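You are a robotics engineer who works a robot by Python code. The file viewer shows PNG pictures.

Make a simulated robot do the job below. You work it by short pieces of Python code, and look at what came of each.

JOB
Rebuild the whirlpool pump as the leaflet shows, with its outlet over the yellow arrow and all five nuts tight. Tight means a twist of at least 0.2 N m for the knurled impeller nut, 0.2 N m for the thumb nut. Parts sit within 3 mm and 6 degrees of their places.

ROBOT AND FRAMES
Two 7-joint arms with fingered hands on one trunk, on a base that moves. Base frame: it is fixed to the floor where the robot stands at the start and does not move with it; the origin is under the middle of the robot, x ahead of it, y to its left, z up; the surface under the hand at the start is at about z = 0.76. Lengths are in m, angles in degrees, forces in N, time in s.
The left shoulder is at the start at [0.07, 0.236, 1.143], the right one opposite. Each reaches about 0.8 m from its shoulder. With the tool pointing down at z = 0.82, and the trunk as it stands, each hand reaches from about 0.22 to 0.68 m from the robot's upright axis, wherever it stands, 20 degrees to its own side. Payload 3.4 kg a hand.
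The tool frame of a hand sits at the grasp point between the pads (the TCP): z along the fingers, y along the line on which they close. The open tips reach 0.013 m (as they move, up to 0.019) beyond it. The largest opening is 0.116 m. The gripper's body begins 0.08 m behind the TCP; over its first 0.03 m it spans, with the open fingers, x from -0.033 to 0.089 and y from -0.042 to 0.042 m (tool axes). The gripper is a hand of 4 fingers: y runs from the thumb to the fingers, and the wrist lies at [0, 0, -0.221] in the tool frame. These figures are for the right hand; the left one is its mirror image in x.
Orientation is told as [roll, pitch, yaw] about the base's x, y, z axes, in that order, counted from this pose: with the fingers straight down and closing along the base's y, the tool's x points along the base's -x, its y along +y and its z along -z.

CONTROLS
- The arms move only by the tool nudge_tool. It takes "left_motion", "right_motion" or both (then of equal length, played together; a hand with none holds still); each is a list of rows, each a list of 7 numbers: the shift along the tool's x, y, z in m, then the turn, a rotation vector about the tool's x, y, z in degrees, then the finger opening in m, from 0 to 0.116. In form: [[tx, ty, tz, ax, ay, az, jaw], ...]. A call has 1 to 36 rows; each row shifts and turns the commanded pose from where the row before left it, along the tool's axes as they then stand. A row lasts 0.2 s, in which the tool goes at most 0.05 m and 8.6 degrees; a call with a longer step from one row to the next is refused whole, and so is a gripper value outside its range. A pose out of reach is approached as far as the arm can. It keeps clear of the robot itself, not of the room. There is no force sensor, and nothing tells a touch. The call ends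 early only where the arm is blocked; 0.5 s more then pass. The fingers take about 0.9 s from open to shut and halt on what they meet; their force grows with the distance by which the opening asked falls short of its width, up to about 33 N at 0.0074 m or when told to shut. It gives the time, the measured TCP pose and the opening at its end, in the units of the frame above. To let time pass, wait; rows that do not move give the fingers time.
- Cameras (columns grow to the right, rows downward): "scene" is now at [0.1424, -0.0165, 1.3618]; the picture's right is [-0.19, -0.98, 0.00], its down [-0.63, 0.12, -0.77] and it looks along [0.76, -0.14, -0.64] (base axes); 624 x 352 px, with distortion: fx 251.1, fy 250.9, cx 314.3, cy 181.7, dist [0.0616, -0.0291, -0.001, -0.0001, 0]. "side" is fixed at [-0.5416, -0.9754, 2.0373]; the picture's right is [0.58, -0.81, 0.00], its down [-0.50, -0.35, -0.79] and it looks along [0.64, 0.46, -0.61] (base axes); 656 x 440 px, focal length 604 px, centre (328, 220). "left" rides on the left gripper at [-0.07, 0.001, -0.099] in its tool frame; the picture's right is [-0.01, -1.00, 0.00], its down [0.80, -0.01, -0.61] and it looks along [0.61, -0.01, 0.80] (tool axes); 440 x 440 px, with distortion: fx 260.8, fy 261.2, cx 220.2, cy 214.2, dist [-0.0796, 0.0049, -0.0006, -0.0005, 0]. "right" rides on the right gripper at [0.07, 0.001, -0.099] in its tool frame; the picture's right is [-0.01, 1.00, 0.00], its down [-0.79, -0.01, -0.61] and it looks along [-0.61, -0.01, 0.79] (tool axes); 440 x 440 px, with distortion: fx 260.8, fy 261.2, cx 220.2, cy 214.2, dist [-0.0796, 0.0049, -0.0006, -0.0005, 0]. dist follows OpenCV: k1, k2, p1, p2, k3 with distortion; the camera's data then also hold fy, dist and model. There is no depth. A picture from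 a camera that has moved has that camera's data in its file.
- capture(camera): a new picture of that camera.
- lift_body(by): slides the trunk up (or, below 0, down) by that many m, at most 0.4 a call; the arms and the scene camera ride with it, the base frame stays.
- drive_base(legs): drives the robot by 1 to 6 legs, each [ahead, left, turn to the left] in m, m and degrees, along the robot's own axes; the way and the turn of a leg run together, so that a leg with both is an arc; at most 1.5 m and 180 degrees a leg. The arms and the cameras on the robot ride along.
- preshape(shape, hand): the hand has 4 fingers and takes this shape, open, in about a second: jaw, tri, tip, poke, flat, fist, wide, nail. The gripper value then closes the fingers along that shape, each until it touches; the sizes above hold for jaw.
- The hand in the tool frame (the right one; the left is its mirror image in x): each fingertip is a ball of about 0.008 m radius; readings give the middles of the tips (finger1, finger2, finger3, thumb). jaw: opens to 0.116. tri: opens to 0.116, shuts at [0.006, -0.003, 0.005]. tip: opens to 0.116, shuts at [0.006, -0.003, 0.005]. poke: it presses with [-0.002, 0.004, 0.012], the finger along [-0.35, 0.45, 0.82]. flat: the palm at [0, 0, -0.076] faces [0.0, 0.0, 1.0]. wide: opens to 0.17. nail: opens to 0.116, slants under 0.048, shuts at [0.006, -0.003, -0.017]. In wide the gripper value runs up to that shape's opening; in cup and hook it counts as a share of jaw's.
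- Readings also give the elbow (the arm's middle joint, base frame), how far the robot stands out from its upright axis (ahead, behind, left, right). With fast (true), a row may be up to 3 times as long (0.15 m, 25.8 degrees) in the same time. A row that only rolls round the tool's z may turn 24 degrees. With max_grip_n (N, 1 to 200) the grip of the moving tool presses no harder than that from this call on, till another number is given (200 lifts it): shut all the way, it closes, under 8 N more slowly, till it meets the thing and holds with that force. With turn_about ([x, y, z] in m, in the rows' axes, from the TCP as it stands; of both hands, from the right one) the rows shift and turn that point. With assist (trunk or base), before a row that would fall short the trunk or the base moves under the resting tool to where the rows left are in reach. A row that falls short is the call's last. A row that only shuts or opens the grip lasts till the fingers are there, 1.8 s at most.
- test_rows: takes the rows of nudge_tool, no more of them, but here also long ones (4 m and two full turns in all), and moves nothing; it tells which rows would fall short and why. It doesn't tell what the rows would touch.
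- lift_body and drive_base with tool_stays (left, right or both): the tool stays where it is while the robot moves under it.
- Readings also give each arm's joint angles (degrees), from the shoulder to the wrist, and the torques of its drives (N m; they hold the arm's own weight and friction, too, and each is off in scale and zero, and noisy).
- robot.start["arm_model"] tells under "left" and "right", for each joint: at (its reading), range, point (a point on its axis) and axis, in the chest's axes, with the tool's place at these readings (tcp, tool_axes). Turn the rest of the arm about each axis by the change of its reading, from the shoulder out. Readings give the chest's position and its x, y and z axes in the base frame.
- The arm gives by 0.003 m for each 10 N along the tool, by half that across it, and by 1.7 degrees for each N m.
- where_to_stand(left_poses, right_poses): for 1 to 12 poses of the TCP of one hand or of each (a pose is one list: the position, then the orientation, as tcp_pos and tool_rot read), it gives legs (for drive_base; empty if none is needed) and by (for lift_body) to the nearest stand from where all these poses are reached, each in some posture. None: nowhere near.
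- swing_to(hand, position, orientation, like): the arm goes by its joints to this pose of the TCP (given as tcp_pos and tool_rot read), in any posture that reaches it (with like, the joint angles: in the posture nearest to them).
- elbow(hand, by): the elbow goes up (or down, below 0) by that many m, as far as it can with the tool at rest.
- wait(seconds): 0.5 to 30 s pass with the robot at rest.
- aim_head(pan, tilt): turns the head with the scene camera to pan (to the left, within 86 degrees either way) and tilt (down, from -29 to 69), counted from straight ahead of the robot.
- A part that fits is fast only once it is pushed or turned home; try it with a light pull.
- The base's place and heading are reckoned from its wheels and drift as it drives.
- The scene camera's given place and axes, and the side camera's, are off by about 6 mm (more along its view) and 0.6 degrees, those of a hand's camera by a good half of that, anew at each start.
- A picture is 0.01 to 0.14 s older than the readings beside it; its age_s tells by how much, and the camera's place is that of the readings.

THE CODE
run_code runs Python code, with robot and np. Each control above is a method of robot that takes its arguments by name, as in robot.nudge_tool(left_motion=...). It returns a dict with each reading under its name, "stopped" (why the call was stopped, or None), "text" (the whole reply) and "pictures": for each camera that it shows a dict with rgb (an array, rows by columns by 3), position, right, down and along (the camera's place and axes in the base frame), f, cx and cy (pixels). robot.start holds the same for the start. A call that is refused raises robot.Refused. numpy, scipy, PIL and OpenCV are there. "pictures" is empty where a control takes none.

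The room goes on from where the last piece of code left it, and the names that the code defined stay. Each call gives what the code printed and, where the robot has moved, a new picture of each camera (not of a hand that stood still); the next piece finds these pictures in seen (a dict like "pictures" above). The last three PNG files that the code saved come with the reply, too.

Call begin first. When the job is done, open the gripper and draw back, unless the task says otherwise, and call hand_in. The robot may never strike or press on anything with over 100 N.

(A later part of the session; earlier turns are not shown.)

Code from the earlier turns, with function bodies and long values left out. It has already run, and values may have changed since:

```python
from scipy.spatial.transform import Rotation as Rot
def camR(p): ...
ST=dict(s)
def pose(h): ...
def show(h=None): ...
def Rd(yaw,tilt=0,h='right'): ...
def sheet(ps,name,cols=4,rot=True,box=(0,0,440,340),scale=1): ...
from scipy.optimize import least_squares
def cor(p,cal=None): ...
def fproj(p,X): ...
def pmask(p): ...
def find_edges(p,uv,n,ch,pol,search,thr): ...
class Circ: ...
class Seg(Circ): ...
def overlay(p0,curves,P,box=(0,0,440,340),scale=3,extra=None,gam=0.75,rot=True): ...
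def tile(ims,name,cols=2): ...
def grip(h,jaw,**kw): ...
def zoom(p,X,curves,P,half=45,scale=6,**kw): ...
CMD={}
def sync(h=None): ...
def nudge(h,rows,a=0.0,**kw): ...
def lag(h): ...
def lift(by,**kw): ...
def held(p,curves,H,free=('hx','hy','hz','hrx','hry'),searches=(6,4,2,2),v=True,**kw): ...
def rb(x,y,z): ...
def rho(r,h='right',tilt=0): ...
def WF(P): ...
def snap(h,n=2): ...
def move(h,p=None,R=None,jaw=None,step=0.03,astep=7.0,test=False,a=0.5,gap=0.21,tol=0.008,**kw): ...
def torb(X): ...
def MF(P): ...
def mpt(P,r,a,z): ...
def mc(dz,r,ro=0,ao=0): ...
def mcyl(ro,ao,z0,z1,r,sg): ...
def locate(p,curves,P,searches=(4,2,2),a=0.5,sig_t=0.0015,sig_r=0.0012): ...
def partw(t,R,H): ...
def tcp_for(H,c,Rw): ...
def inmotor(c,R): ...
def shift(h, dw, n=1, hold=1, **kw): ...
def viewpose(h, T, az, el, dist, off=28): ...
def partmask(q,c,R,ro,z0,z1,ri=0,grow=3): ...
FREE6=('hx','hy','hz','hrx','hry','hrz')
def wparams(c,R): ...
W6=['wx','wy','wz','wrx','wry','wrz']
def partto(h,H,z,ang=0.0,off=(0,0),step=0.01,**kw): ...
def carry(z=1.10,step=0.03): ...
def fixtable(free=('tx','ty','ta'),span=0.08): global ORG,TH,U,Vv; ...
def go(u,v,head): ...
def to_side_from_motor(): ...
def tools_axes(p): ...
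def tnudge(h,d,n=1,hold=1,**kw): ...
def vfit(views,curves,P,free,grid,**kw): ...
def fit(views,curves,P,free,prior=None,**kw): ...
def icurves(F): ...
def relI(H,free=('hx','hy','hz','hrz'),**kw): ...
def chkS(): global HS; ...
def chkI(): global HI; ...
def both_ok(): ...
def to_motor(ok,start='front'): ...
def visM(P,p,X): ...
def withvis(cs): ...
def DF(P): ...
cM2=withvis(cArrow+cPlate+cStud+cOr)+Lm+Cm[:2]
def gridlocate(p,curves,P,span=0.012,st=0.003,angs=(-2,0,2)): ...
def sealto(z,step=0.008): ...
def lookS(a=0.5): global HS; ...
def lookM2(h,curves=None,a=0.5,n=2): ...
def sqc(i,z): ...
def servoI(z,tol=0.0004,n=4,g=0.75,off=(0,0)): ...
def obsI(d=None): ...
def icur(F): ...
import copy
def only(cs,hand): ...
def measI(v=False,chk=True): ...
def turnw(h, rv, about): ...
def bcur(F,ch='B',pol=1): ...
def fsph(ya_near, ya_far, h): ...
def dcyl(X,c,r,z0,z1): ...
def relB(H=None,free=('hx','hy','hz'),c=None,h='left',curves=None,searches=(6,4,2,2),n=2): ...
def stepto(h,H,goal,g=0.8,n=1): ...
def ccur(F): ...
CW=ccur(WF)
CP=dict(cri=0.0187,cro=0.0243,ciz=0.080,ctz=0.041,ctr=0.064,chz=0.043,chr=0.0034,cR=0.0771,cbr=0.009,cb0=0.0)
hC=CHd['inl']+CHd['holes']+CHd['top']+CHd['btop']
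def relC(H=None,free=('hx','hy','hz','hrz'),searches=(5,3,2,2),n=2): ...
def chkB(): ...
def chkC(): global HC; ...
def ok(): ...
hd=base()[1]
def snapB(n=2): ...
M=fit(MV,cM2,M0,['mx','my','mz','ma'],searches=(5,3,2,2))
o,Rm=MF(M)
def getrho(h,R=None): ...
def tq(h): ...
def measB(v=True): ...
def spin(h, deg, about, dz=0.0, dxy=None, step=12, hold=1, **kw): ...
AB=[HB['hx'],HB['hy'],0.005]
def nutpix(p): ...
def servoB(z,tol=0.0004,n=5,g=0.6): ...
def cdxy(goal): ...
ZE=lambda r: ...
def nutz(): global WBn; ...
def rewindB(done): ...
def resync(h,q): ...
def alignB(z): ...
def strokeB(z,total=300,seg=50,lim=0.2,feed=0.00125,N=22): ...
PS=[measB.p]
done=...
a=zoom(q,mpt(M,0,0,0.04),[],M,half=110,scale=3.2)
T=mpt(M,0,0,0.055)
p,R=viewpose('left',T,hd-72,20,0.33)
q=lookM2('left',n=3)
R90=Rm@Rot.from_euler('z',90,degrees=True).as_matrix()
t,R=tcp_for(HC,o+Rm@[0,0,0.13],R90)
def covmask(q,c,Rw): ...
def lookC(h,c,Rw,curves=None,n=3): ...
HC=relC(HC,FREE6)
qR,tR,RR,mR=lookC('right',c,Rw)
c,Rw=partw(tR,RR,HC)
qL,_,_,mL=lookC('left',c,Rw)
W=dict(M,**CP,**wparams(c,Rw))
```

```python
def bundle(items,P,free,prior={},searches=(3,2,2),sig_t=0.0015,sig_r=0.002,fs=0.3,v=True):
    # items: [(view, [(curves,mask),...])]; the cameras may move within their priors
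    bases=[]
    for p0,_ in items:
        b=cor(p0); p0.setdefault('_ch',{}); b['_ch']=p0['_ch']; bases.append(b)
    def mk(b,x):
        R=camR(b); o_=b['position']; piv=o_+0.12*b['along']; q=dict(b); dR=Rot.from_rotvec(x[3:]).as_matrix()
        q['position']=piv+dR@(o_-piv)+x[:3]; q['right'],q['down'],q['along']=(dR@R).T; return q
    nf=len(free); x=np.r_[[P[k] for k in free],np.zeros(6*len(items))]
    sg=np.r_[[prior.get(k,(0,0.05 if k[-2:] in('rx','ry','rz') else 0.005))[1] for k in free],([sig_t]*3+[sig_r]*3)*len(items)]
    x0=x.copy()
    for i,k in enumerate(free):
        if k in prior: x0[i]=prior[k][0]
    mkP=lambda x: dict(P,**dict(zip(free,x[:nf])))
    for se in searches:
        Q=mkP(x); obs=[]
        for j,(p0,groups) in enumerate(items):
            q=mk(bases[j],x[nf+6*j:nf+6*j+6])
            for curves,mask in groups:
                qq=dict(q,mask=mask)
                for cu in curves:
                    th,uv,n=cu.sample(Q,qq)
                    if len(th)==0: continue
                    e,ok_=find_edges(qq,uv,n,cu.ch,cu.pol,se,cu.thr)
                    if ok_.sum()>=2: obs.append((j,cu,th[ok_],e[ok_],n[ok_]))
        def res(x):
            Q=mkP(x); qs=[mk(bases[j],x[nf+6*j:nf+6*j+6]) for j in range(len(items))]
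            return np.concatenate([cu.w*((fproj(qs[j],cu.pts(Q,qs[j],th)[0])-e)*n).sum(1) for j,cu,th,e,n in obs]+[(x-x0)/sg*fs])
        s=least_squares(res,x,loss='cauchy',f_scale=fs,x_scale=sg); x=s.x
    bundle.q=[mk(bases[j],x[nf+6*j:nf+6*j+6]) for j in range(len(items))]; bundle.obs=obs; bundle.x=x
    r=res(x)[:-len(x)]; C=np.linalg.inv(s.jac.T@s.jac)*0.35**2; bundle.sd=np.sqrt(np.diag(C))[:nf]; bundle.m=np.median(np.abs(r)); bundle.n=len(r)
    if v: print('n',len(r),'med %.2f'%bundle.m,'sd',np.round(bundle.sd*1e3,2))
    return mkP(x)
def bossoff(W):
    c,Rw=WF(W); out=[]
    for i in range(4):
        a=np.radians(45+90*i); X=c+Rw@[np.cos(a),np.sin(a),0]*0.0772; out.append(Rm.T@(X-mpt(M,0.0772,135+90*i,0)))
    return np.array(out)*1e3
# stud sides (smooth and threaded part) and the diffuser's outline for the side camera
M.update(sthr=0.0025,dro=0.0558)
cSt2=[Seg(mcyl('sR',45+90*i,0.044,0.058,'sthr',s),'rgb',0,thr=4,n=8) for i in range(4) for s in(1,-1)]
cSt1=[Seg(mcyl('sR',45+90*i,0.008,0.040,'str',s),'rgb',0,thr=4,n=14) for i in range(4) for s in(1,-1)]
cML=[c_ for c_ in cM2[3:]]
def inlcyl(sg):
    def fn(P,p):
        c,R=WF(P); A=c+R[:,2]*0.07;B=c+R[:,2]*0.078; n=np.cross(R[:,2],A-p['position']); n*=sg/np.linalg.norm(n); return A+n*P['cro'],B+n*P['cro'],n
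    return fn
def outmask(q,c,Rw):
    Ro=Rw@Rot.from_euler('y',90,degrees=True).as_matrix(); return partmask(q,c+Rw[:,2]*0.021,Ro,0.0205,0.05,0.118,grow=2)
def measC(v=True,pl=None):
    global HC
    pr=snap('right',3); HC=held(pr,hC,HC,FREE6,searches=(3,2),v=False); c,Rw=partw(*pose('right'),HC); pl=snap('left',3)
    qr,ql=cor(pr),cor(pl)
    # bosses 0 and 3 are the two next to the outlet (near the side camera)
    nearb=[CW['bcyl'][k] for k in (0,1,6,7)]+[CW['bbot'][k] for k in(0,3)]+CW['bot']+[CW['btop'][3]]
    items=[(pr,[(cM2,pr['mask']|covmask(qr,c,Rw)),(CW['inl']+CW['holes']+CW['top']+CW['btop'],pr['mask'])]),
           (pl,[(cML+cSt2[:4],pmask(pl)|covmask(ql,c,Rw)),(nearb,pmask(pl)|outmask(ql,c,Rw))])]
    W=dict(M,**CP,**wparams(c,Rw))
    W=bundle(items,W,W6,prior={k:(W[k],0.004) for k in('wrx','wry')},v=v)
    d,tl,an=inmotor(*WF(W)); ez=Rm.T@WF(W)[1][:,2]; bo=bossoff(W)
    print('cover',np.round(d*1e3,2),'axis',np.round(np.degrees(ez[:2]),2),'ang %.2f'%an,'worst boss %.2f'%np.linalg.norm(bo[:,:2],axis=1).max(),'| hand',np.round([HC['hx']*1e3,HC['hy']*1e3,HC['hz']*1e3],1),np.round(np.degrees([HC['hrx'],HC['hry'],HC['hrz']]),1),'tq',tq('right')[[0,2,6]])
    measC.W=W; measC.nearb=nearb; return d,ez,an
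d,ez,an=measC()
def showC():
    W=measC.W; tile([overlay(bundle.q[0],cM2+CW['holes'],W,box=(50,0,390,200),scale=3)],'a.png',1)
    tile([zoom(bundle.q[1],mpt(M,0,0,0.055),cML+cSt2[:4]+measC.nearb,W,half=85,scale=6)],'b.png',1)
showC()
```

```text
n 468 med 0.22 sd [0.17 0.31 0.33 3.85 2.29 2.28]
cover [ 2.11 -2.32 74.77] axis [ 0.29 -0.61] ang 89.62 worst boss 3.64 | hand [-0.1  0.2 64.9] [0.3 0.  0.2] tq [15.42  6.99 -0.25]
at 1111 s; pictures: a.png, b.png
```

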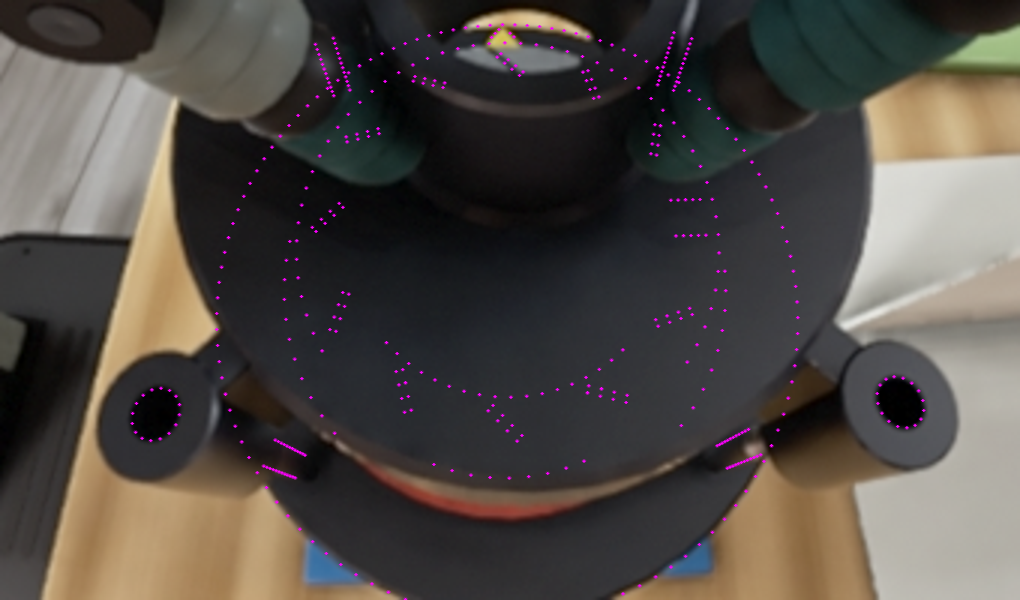

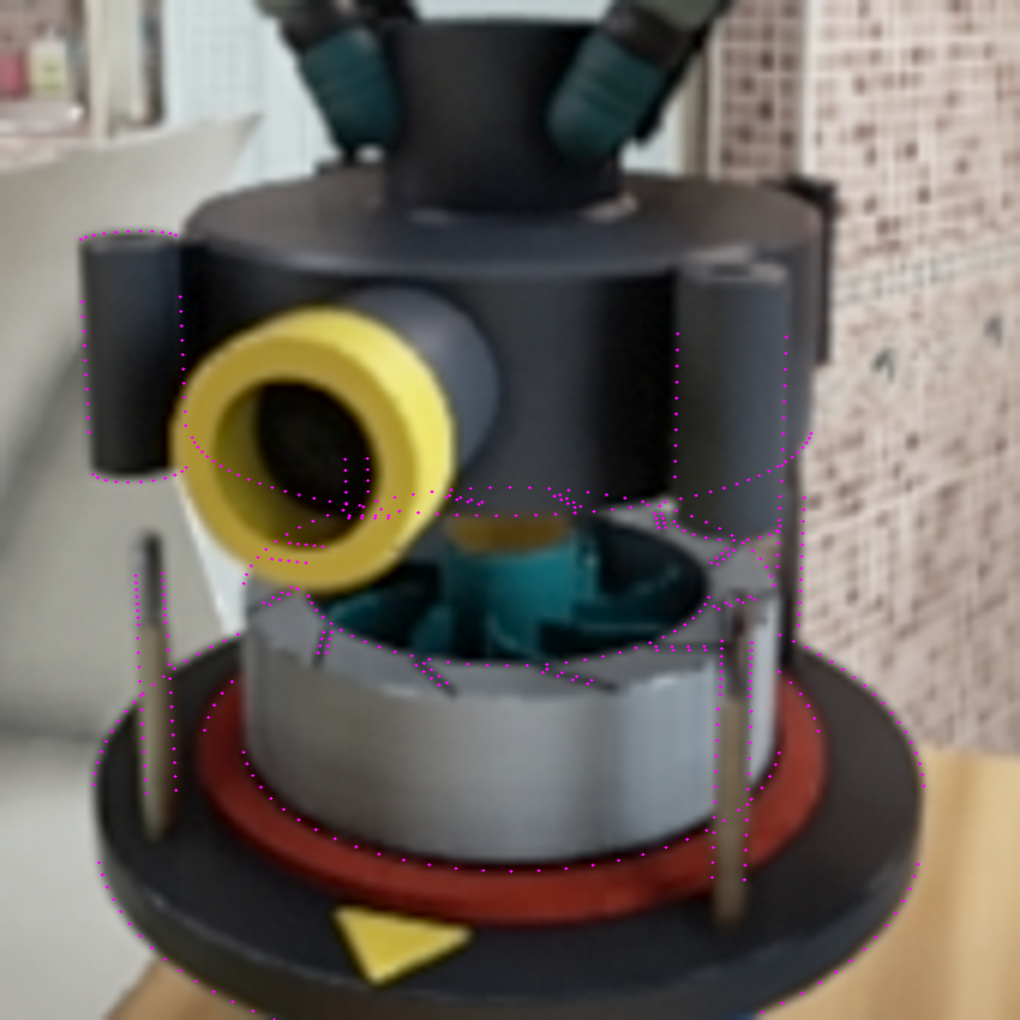

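```python
AC=[HC['hx'],HC['hy'],HC['hz']]
def corrC(d,ez,an,z,g=0.6,gr=0.7,gt=0.0):
    e=Rm@((np.array([0,0,z])-d)*[g,g,1]); rv=Rm@np.array([np.degrees(ez[1])*gt,-np.degrees(ez[0])*gt,(90-an)*gr]); R=CMD['right'][1]
    n=max(1,int(np.ceil(abs(e[2])/0.003)))
    nudge('right',[[*(R.T@e/n),*(R.T@rv/n),0]]*n+[[0,0,0,0,0,0,0]],turn_about=[float(x) for x in AC])
corrC(d,ez,an,0.068,g=0.9,gr=0.9,gt=0.7); d,ez,an=measC(False)
for i in range(4):
    corrC(d,ez,an,0.0638); d,ez,an=measC(False)
    if np.linalg.norm(bossoff(measC.W)[:,:2],axis=1).max()<0.6 and d[2]<0.065: break
showC()
```

```text
cover [ 0.1   1.   67.47] axis [-0.08 -0.13] ang 90.08 worst boss 1.09 | hand [-0.1  0.2 64.9] [0.3 0.1 0.2] tq [16.01  7.16 -0.17]
cover [-0.35 -0.36 64.36] axis [-0.13 -0.36] ang 89.99 worst boss 0.51 | hand [-0.1  0.1 64.9] [0.2 0.  0.1] tq [15.89  6.73 -0.27]
at 1113 s; pictures: scene, right, side, a.png, b.png
```

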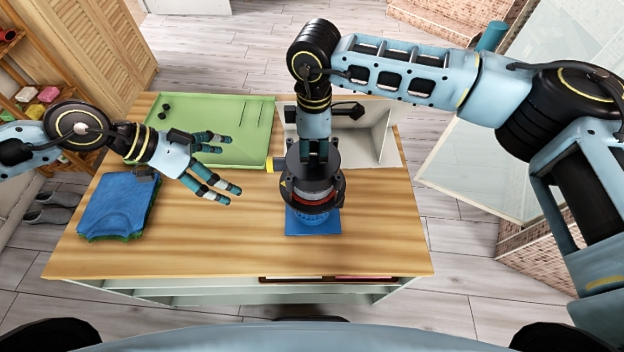

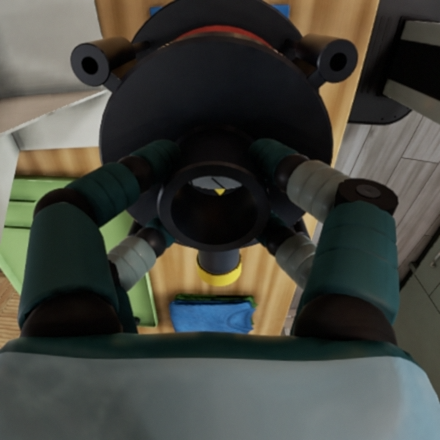

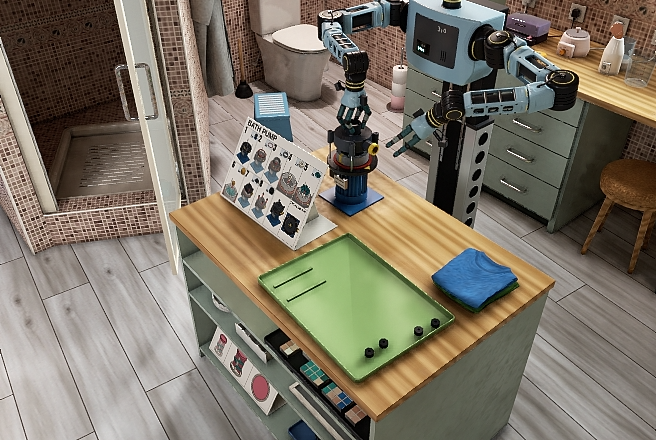

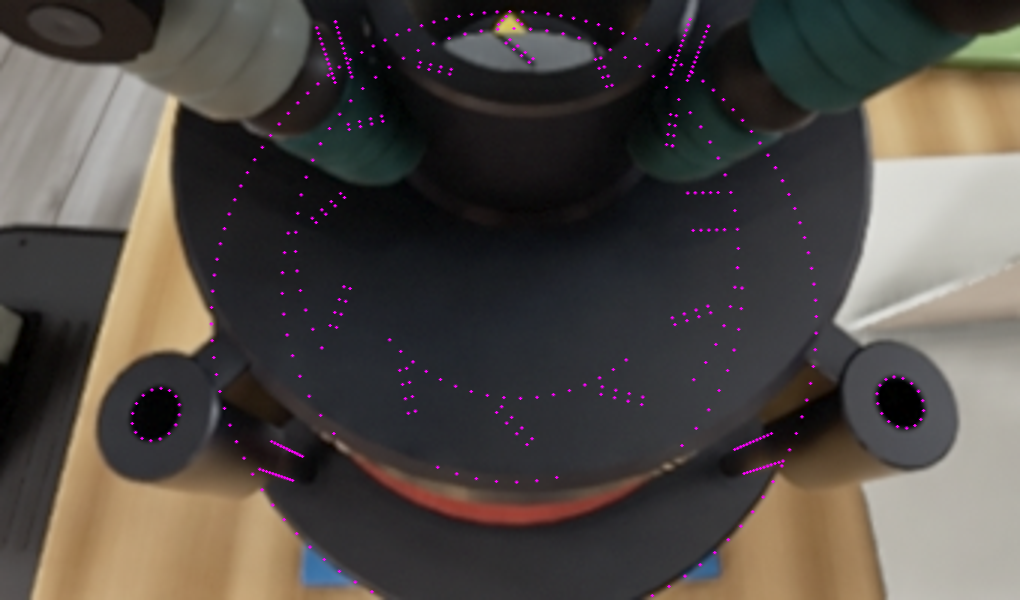

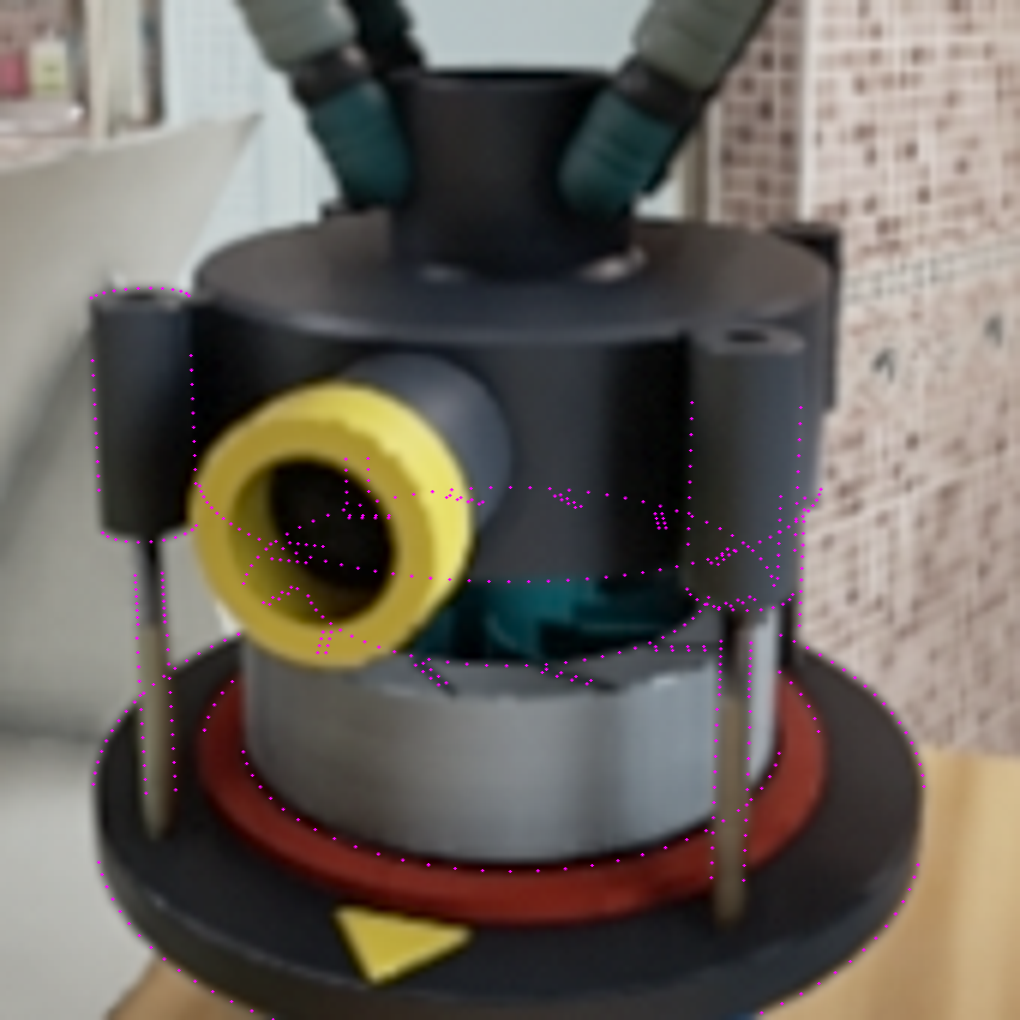

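```python
for i in range(5):
    z0=d[2]; corrC(d,ez,an,d[2]-0.002,g=0.4,gr=0.4); d,ez,an=measC(False)
    if tq('right')[0]<14.2 or abs(HC['hz']-0.0649)>0.0008 or np.hypot(*ez[:2])>np.radians(1.2): break
```

```text
cover [-0.64  0.11 62.76] axis [-0.13 -0.34] ang 90.03 worst boss 0.68 | hand [-0.1  0.1 64.9] [0.2 0.  0.1] tq [15.95  6.81 -0.22]
cover [-0.96 -0.52 60.38] axis [-0.07 -0.35] ang 90.10 worst boss 1.22 | hand [-0.1  0.1 64.9] [0.2 0.  0.1] tq [15.75  6.41 -0.23]
cover [ 0.27 -0.32 59.04] axis [-0.07 -0.25] ang 90.06 worst boss 0.50 | hand [-0.1  0.2 64.9] [0.3 0.  0.1] tq [15.83  6.83 -0.28]
cover [ 0.19 -0.   57.12] axis [-0.06 -0.29] ang 90.05 worst boss 0.24 | hand [-0.1  0.2 64.9] [ 0.3 -0.   0.1] tq [15.43  6.86 -0.2 ]
cover [-0.46  0.42 54.84] axis [-0.1  -0.35] ang 90.00 worst boss 0.63 | hand [-0.1  0.2 64.9] [ 0.3 -0.   0.1] tq [16.05  6.82 -0.26]
at 1119 s; pictures: scene, right, side
```

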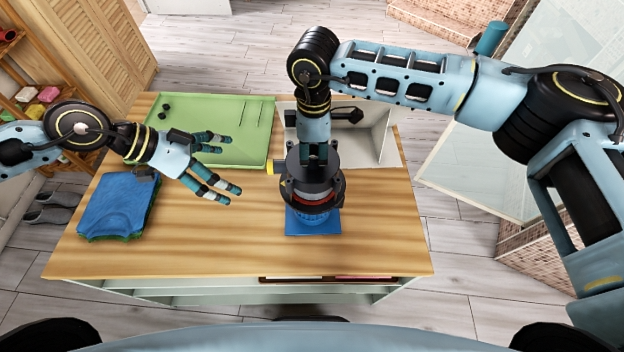

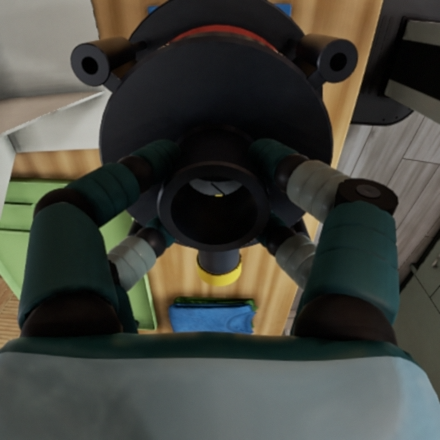

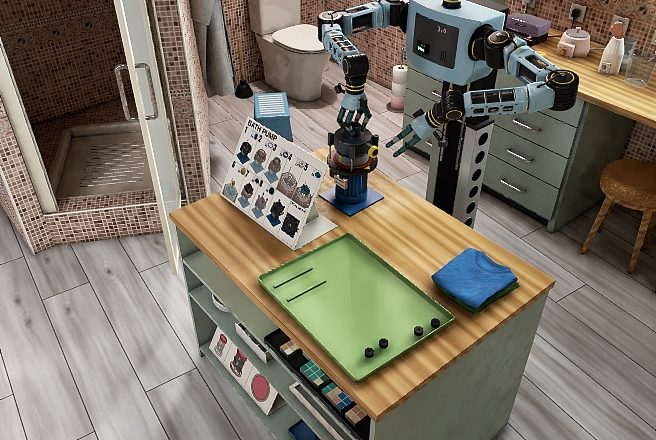

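```python
for i in range(17):
    z0=d[2]; corrC(d,ez,an,max(d[2]-0.003,0.0085),g=0.4,gr=0.4); d,ez,an=measC(False)
    if tq('right')[0]<13.9 or abs(HC['hz']-0.0649)>0.0008 or np.hypot(*ez[:2])>np.radians(1.2) or d[2]<0.0095: break
showC()
```

```text
cover [ 0.78 -0.16 50.82] axis [-0.03 -0.52] ang 90.02 worst boss 0.82 | hand [-0.1  0.1 64.9] [ 0.2 -0.   0.1] tq [15.94  6.76 -0.15]
cover [ 0.76  0.17 49.77] axis [-0.09 -0.3 ] ang 90.09 worst boss 0.89 | hand [-0.   0.1 64.8] [0.2 0.  0. ] tq [15.54  6.74 -0.21]
cover [-0.07  0.73 45.61] axis [-0.05 -0.11] ang 90.26 worst boss 1.03 | hand [ 0.1  0.1 64.8] [0.1 0.2 0. ] tq [15.36  6.55 -0.2 ]
cover [ 0.13  0.35 41.61] axis [0.16 0.02] ang 89.92 worst boss 0.47 | hand [ 0.2  0.1 64.8] [0.2 0.2 0.1] tq [16.06  7.   -0.14]
cover [ 0.02  0.24 38.96] axis [ 0.09 -0.08] ang 89.78 worst boss 0.50 | hand [ 0.   0.1 64.8] [0.2 0.  0.1] tq [15.85  6.84 -0.21]
cover [-0.01  0.23 36.11] axis [0.05 0.05] ang 89.70 worst boss 0.60 | hand [ 0.2  0.1 64.8] [0.1 0.2 0.1] tq [15.61  6.78 -0.2 ]
cover [-0.02  0.66 33.68] axis [0.05 0.07] ang 90.60 worst boss 1.36 | hand [-0.1  0.1 64.8] [0.1 0.  0.2] tq [15.89  7.38 -0.21]
cover [-0.3   0.45 30.95] axis [0.04 0.28] ang 89.80 worst boss 0.81 | hand [ 0.   0.1 64.8] [0.1 0.1 0.2] tq [15.93  6.64 -0.26]
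cover [-0.5   0.11 27.09] axis [-0.01  0.24] ang 89.82 worst boss 0.73 | hand [-0.1  0.  64.8] [0.  0.  0.3] tq [15.69  6.46 -0.23]
cover [-0.65  0.2  24.33] axis [-0.07  0.33] ang 90.00 worst boss 0.68 | hand [-0.   0.1 64.7] [0.  0.1 0.4] tq [15.25  6.14 -0.18]
cover [-0.3  -0.2  21.59] axis [-0.08  0.18] ang 89.72 worst boss 0.74 | hand [-0.1  0.1 64.8] [ 0.  -0.   0.2] tq [15.53  6.79 -0.21]
cover [-0.44 -0.04 18.91] axis [-0.19  0.27] ang 89.76 worst boss 0.72 | hand [-0.   0.  64.7] [-0.   0.   0.2] tq [15.68  6.75 -0.2 ]
cover [ 0.08  0.74 16.06] axis [-0.08  0.4 ] ang 90.24 worst boss 1.02 | hand [-0.   0.1 64.8] [0.  0.1 0.1] tq [15.25  6.86 -0.25]
cover [ 0.39  0.86 12.68] axis [-0.12  0.36] ang 90.53 worst boss 1.63 | hand [-0.   0.1 64.8] [0.1 0.1 0.1] tq [15.83  6.57 -0.21]
cover [0.47 0.38 9.1 ] axis [-0.35  0.21] ang 89.90 worst boss 0.74 | hand [-0.1  0.2 64.8] [0.1 0.  0.2] tq [16.65  6.62 -0.26]
at 1136 s; pictures: scene, right, side, a.png, b.png
```

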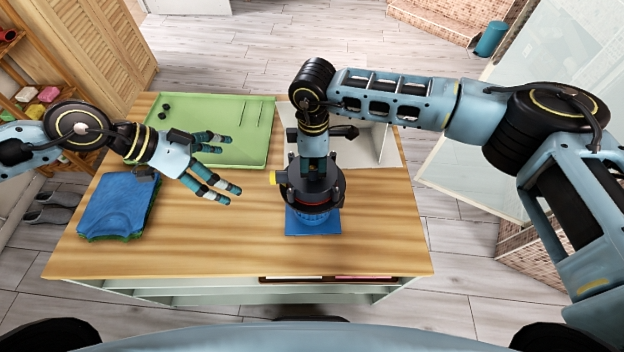

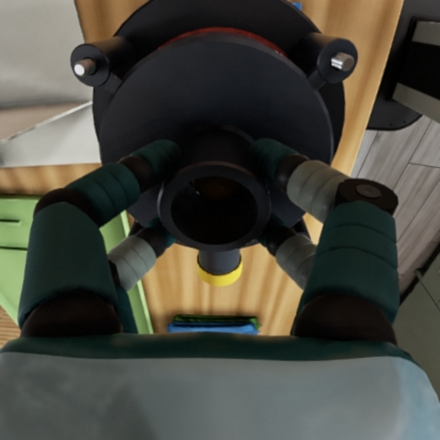

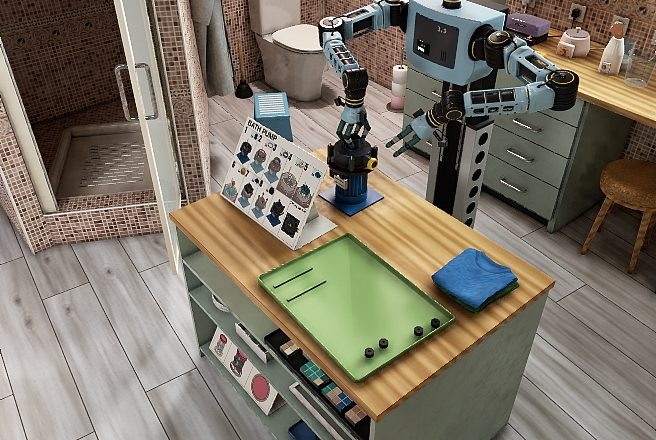

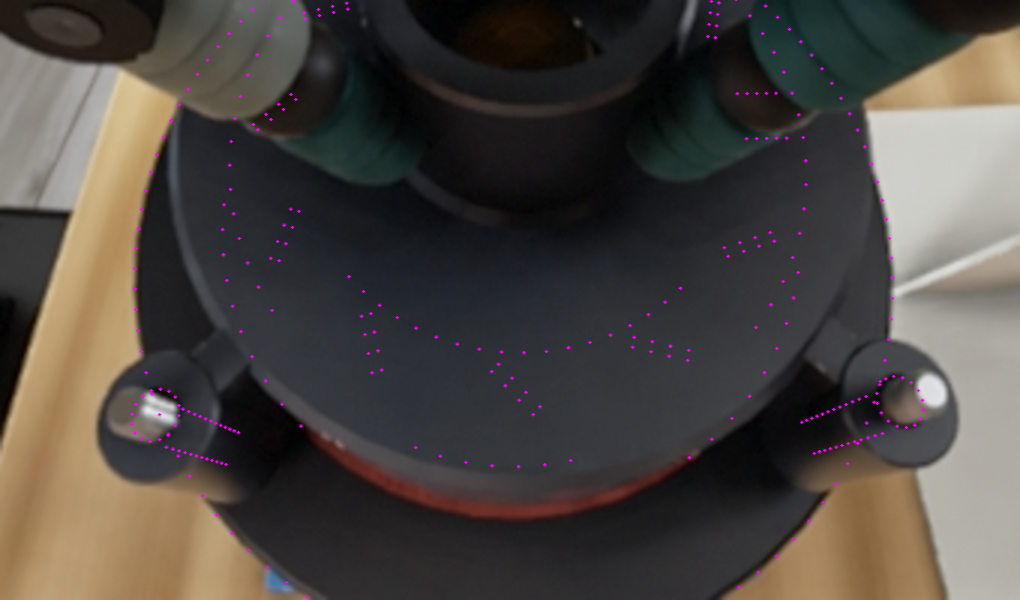

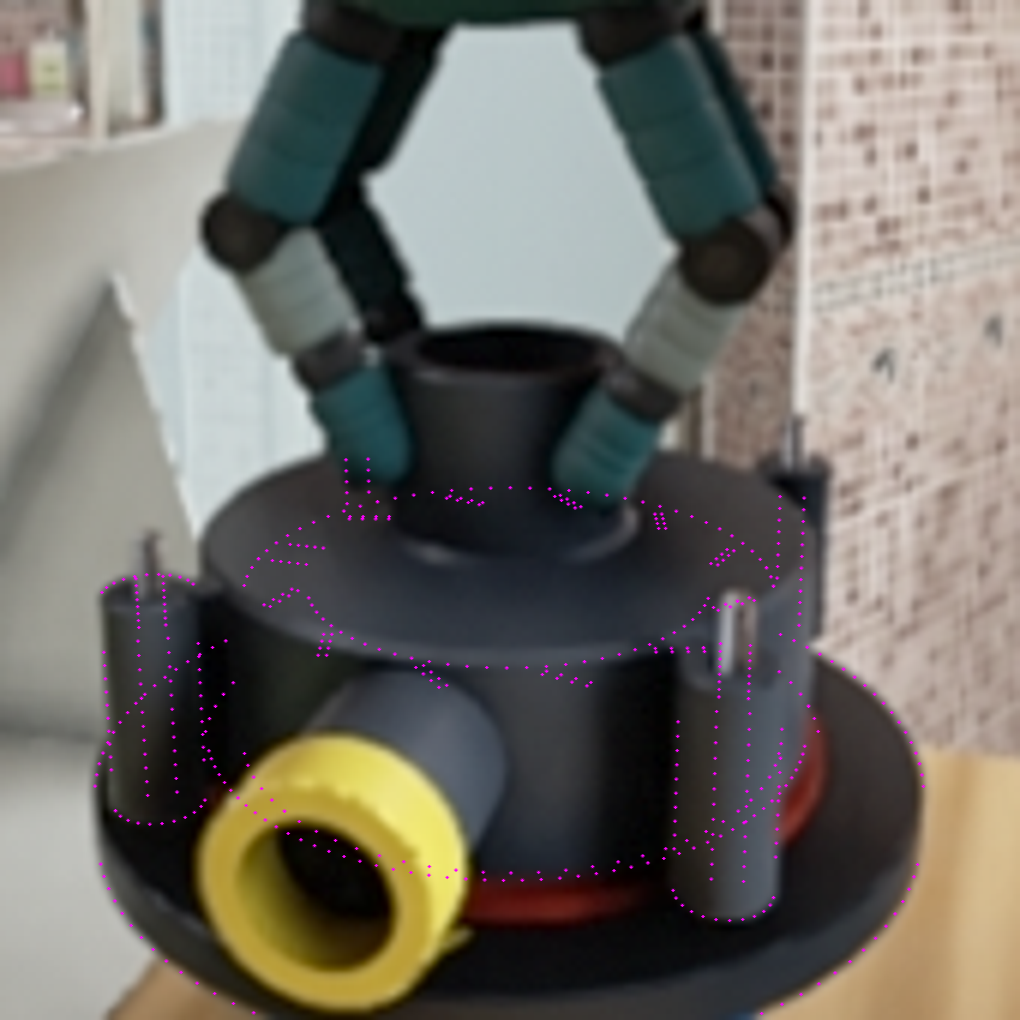

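```python
for i in range(4):
    shift('right',[0,0,-0.0016]); d,ez,an=measC(False)
    if tq('right')[0]<13.6: break
```

```text
cover [ 0.49 -0.15  7.69] axis [-0.25  0.16] ang 90.38 worst boss 0.99 | hand [-0.1  0.3 64.8] [ 0.1 -0.   0.4] tq [16.39  6.31 -0.18]
cover [0.55 0.16 6.62] axis [-0.18  0.08] ang 89.95 worst boss 0.62 | hand [-0.2  0.3 64.8] [ 0.2 -0.1  0.3] tq [15.84  5.87 -0.14]
cover [0.61 0.24 5.99] axis [-0.04 -0.29] ang 90.27 worst boss 1.00 | hand [-0.3  0.3 64.7] [ 0.3 -0.3  0.1] tq [13.9   5.29 -0.13]
cover [0.51 0.37 6.17] axis [-0.05 -0.45] ang 90.08 worst boss 0.73 | hand [-0.5  0.3 64.5] [ 0.4 -0.5  0.1] tq [13.22  4.24 -0.2 ]
at 1140 s; pictures: scene, right, side
```

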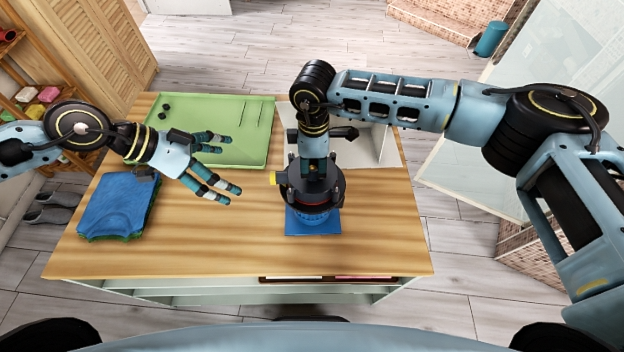

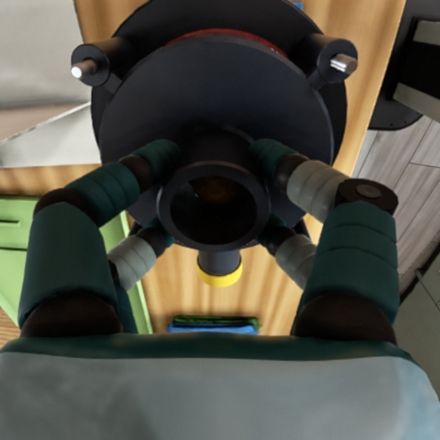

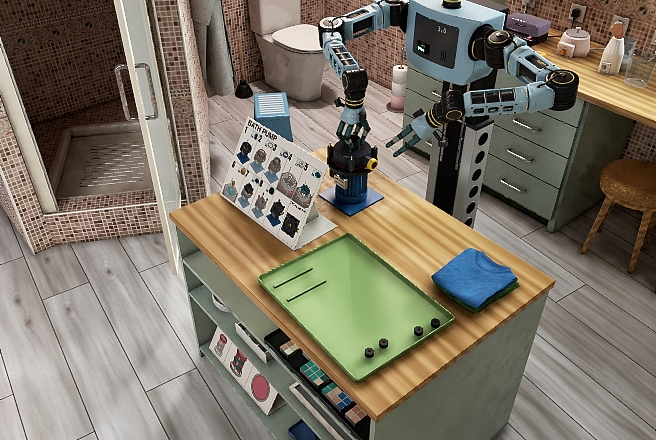

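```python
shift('right',[0,0,0.0012]); grip('right',0.06,max_grip_n=20); nudge('right',[[0,0,0,0,0,0,0.06]])
shift('right',[0,0,0.06],n=6); grip('right',0.116); sync('right')
VT=[snap('right',3)]
move('right',mpt(M,0,0,0.135),rho(20),gap=0.15); VT.append(snap('right',3))
VT.append(snap('left',3))
tile([overlay(v,[],M,box=(60,0,380,260),scale=2.5) for v in VT[:2]],'a.png',2)
```

```text
at 1148 s; pictures: scene, right, side, a.png
```

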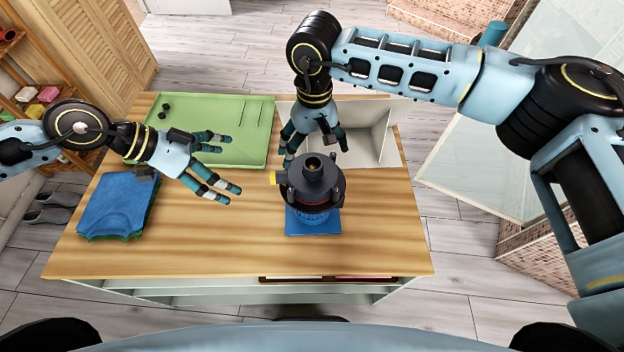

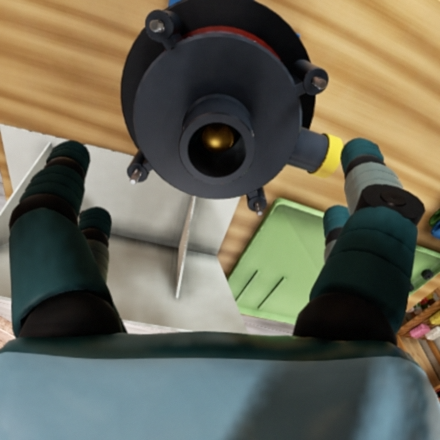

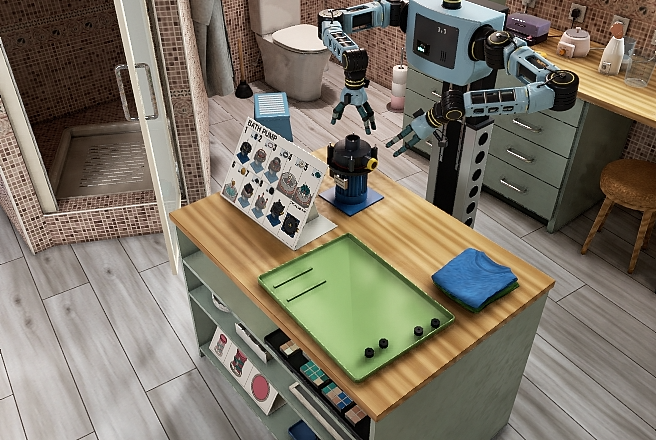

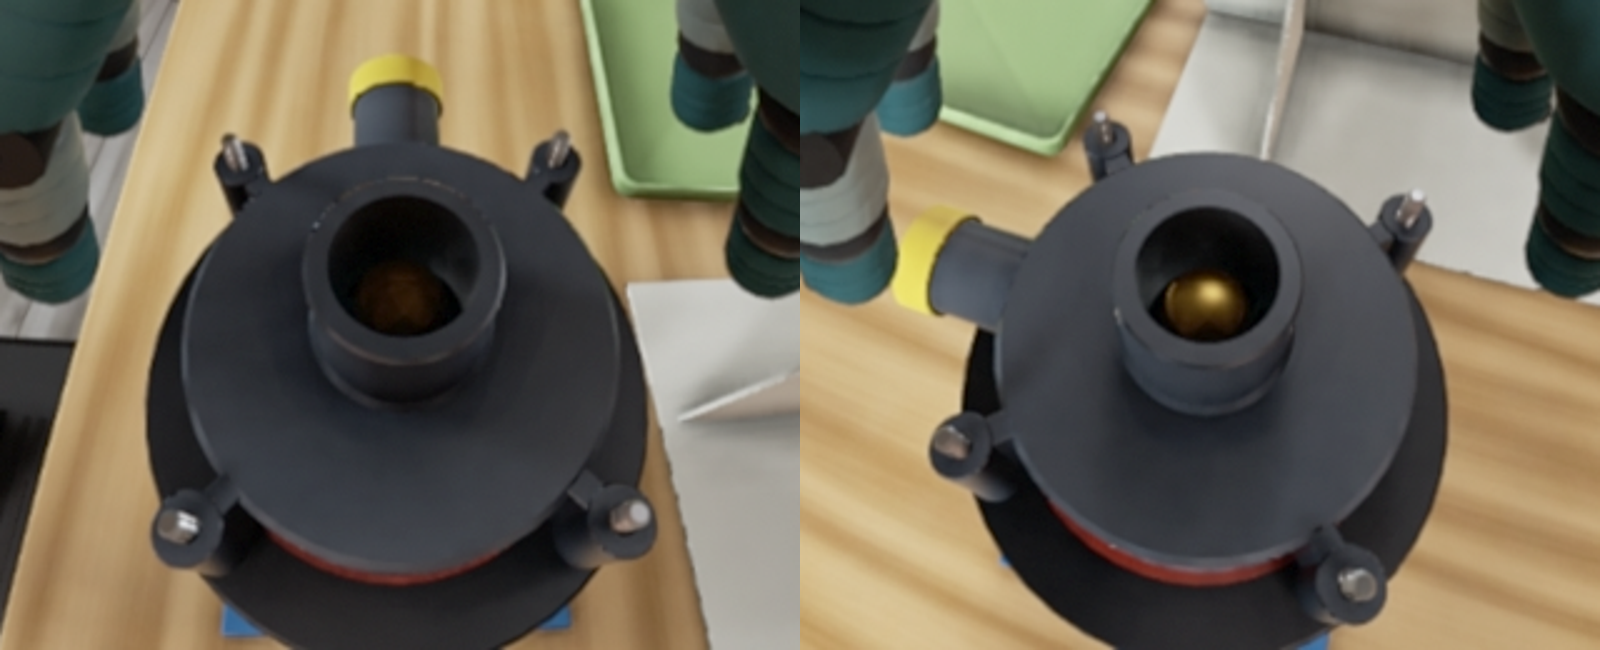

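```python
M.update(CP); M.update(cvx=0.0005,cvy=0.0003,cvz=0.006,cvr=np.radians(90.1))
def CF(P):
    c,R=MF(P); return c+R@[P['cvx'],P['cvy'],P['cvz']],R@Rot.from_euler('z',P['cvr']).as_matrix()
CM=ccur(CF)
NUTS={}   # stud index -> bottom height of a nut on it
def solids(P):
    o_,R_=MF(P); c,Rc=CF(P); ez=np.array([0,0,1.]); S=[(o_-ez*0.0098,ez,0.088,0.0098),(o_,ez,0.0658,0.006),(c,ez,0.064,0.041),(c+ez*0.041,ez,0.0243,0.039),(c+ez*0.021+Rc[:,0]*0.05,Rc[:,0],0.017,0.05),(c+ez*0.021+Rc[:,0]*0.10,Rc[:,0],0.0195,0.015)]
    for i in range(4):
        a=np.radians(45+90*i); u=Rc@[np.cos(a),np.sin(a),0]; S+=[(c+u*0.0772,ez,0.0088,0.043),(c+u*0.066,ez,0.004,0.041),(mpt(P,0.0772,45+90*i,0),ez,0.0028,0.061)]
        if i in NUTS: S.append((mpt(P,0.0772,45+90*i,NUTS[i]),ez,0.0125,0.018))
    return S
def visible(X,cam,S,eps=0.0006):
    D=cam-X; L=np.linalg.norm(D,axis=1); D=D/L[:,None]; ok_=np.ones(len(X),bool)
    for b,ax,r,h in S:
        Y=X-b; z0=Y@ax; dz=D@ax; Yp=Y-np.outer(z0,ax); Dp=D-np.outer(dz,ax)
        A=(Dp**2).sum(1)+1e-12; B=(Yp*Dp).sum(1); C=(Yp**2).sum(1)-(r-eps)**2; disc=B*B-A*C; s=np.sqrt(np.maximum(disc,0))
        t0=(-B-s)/A; t1=(-B+s)/A; dzz=np.where(np.abs(dz)<1e-9,1e-9,dz); ta=(eps-z0)/dzz; tb=(h-eps-z0)/dzz
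        lo=np.maximum(np.maximum(t0,np.minimum(ta,tb)),0); hi=np.minimum(t1,np.maximum(ta,tb)); ok_&=~((disc>0)&(hi>lo))
    return ok_
def occl(cs,skip=None,only_i=None):
    out=[]
    for c_ in cs:
        c2=copy.copy(c_); 
        def smp(P,p,c_=c_):
            th,uv,n=c_.sample(P,p)
            if len(th)==0 or (only_i is not None and only_i in NUTS): return np.zeros(0),np.zeros((0,2)),np.zeros((0,2))
            k=visible(c_.pts(P,p,th)[0],p['position'],solids(P)); return th[k],uv[k],n[k]
        c2.sample=smp; out.append(c2)
    return out
cPl=[Circ(mc(0,'pr'),'R',1,'far',8,n=160),Circ(mc('pth','pr'),'R',1,'near',8,n=160)]
cOr2=[Circ(mc(0.001,0.0658),'red',-1,'near',4,n=120)]
for c_ in CM['top']+CM['btop']+CM['bcyl']+CM['bbot']: c_.thr=9
cStT=[Circ(mc('stz',0.0022,'sR',45+90*i),'lum',-1,None,8,n=12) for i in range(4)]
cP=occl(cPl+cOr2+CM['top']+CM['btop']+CM['bcyl']+CM['inl'])
items=[(v,[(cP,pmask(v))]) for v in VT]
Q=bundle(items,M,['cvx','cvy','cvz','cvr','ctr','cbr'],prior={'cvr':(M['cvr'],0.01),'cvz':(0.006,0.0003)}); print({k:round(float(Q[k]),4) for k in('cvx','cvy','cvz','cvr','ctr','cbr')},np.degrees(Q['cvr']))
tile([overlay(q,cP+cStT,Q,box=(100,0,360,230),scale=3.2) for q in bundle.q[:2]],'a.png',2)
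def clear(h,t,R,yn,yf,own=None):
    S=fsph(yn,yf,h); X=t+S[:,:3]@R.T; X=(X-o)@Rm; m={}
    m['inlet']=(dcyl(X,np.zeros(3),0.0243,0.04,0.086)-S[:,3]).min(); m['top']=(dcyl(X,np.zeros(3),0.064,0,0.047)-S[:,3]).min()
    m['nb']=min((dcyl(X,0.0772*np.array([np.cos(np.radians(45+90*i)),np.sin(np.radians(45+90*i)),0]),0.0125,0,0.072)-S[:,3]).min() for i in range(4) if i!=own)
    return m
for phi in range(0,181,15):
    # phi: direction of the free pair, from the direction toward the pump's centre
    R=Rd(np.degrees(M['ma'])+45+180+phi); t=mpt(M,0.0772,45,0.061)-R@[0.019,0,0.005]
    print(phi,[{k:round(v*1e3) for k,v in clear('right',t,R,a,b,0).items()} for a,b in((0.018,0.005),(0.024,0.024))])
```

```text
n 758 med 0.18 sd [0.08 0.09 0.15 1.77 0.07 0.05]
{'cvx': 0.0001, 'cvy': -0.0002, 'cvz': 0.0063, 'cvr': 1.567, 'ctr': 0.0639, 'cbr': 0.0085} 89.78457384511654
0 [{'inlet': 7, 'top': 6, 'nb': 37}, {'inlet': 14, 'top': 6, 'nb': 33}]
15 [{'inlet': 2, 'top': 6, 'nb': 39}, {'inlet': 4, 'top': 6, 'nb': 34}]
30 [{'inlet': -5, 'top': 6, 'nb': 45}, {'inlet': -6, 'top': 6, 'nb': 41}]
45 [{'inlet': -6, 'top': 6, 'nb': 46}, {'inlet': -11, 'top': 6, 'nb': 44}]
60 [{'inlet': -2, 'top': 6, 'nb': 45}, {'inlet': -8, 'top': 6, 'nb': 46}]
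75 [{'inlet': 4, 'top': 6, 'nb': 40}, {'inlet': 2, 'top': 6, 'nb': 37}]
90 [{'inlet': 2, 'top': 6, 'nb': 37}, {'inlet': 0, 'top': 6, 'nb': 33}]
105 [{'inlet': 4, 'top': 6, 'nb': 39}, {'inlet': 3, 'top': 6, 'nb': 34}]
120 [{'inlet': 11, 'top': 6, 'nb': 48}, {'inlet': 10, 'top': 6, 'nb': 41}]
135 [{'inlet': 21, 'top': 6, 'nb': 46}, {'inlet': 21, 'top': 6, 'nb': 44}]
150 [{'inlet': 31, 'top': 7, 'nb': 48}, {'inlet': 32, 'top': 7, 'nb': 46}]
165 [{'inlet': 41, 'top': 10, 'nb': 54}, {'inlet': 42, 'top': 10, 'nb': 53}]
180 [{'inlet': 47, 'top': 13, 'nb': 64}, {'inlet': 49, 'top': 14, 'nb': 63}]
at 1148 s; pictures: a.png
```

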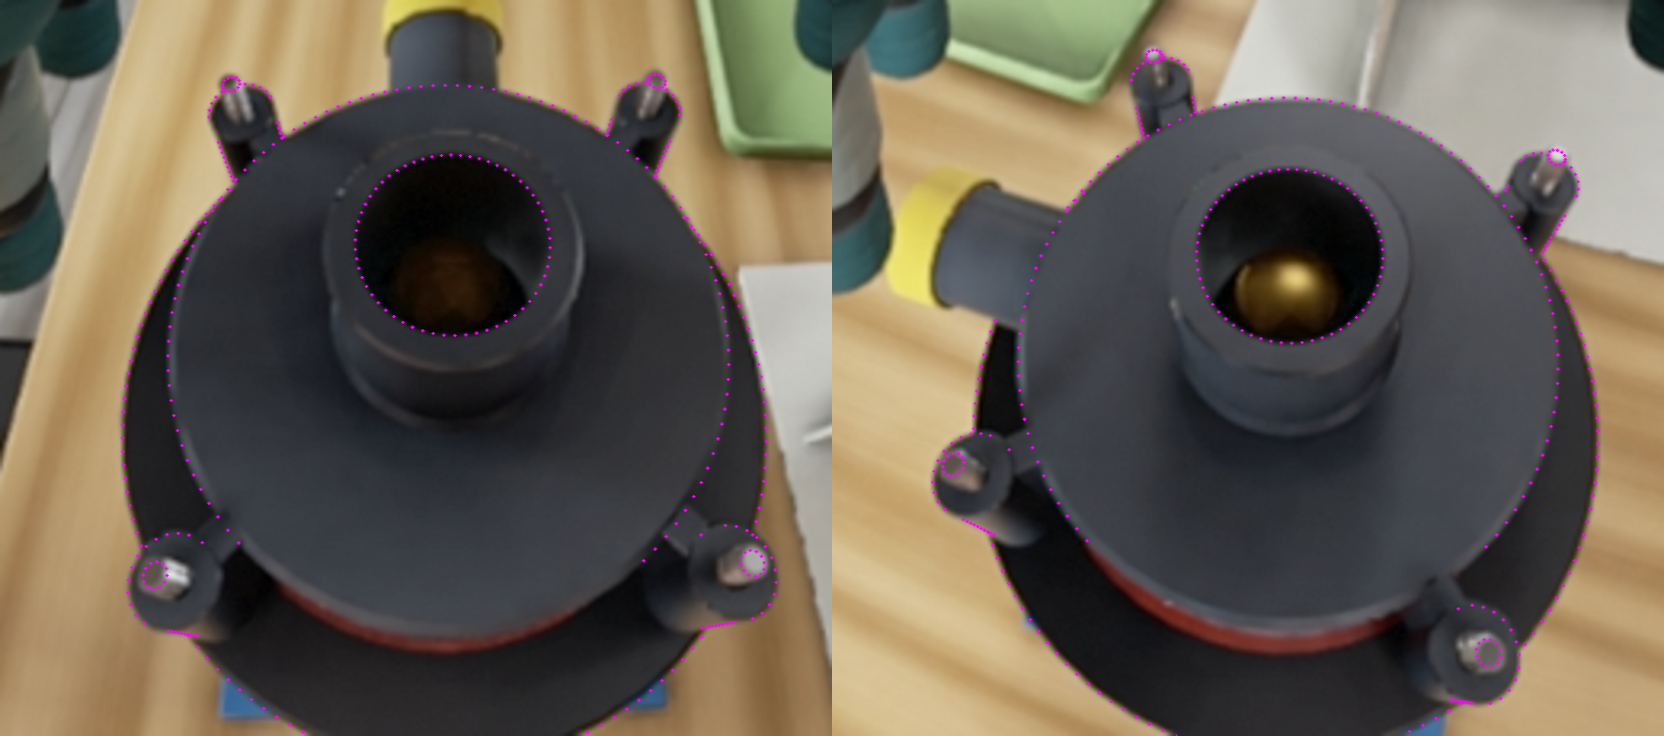

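```python
M.update({k:Q[k] for k in('cvx','cvy','cvz','cvr','ctr','cbr')})
move('left',CMD['left'][0]+[0,0,0.04]+rb(-0.02,0.04,0)-rb(0,0,0),gap=0.15)
move('right',CMD['right'][0]+[0,0,0.045],gap=0.15)
carry()
to_side_from_motor()
go(0.58,-0.815,90); fixtable(span=0.05); go(0.57,-0.77,90); fixtable(span=0.03)
lift(-0.18); show()
```

```text
move err right [-0.0042 -0.0005 -0.0017] 0.2
table fix: shift [0.013 0.011] turn -1.3 score 23.5 n 117
at u,v,head 1.104 -0.806 90.9 t 1167.3
table fix: shift [0.024 0.007] turn -0.6 score 22.0 n 111
at u,v,head 0.597 -0.812 91.1 t 1171.0
table fix: shift [-0.003 -0.001] turn 0.2 score 23.8 n 114
at u,v,head 0.566 -0.768 89.6 t 1172.7
left [0.2767, -0.5234, 0.921] [0.4, -0.2, -123.7] open 0.1156 jaw q [87.2, 51.7, -80.4, 122.4, -87.2, 97.0, 140.7]
right [0.5866, -0.5991, 0.9197] [-0.1, -0.3, 101.2] open 0.1158 jaw q [90.4, 52.7, -83.9, 122.7, -86.6, 95.2, 135.4]
base [0.3388, -0.939, 76.3] chest z 1.1073 t 1175.6
at 1176 s; pictures: scene, right, left, side
```

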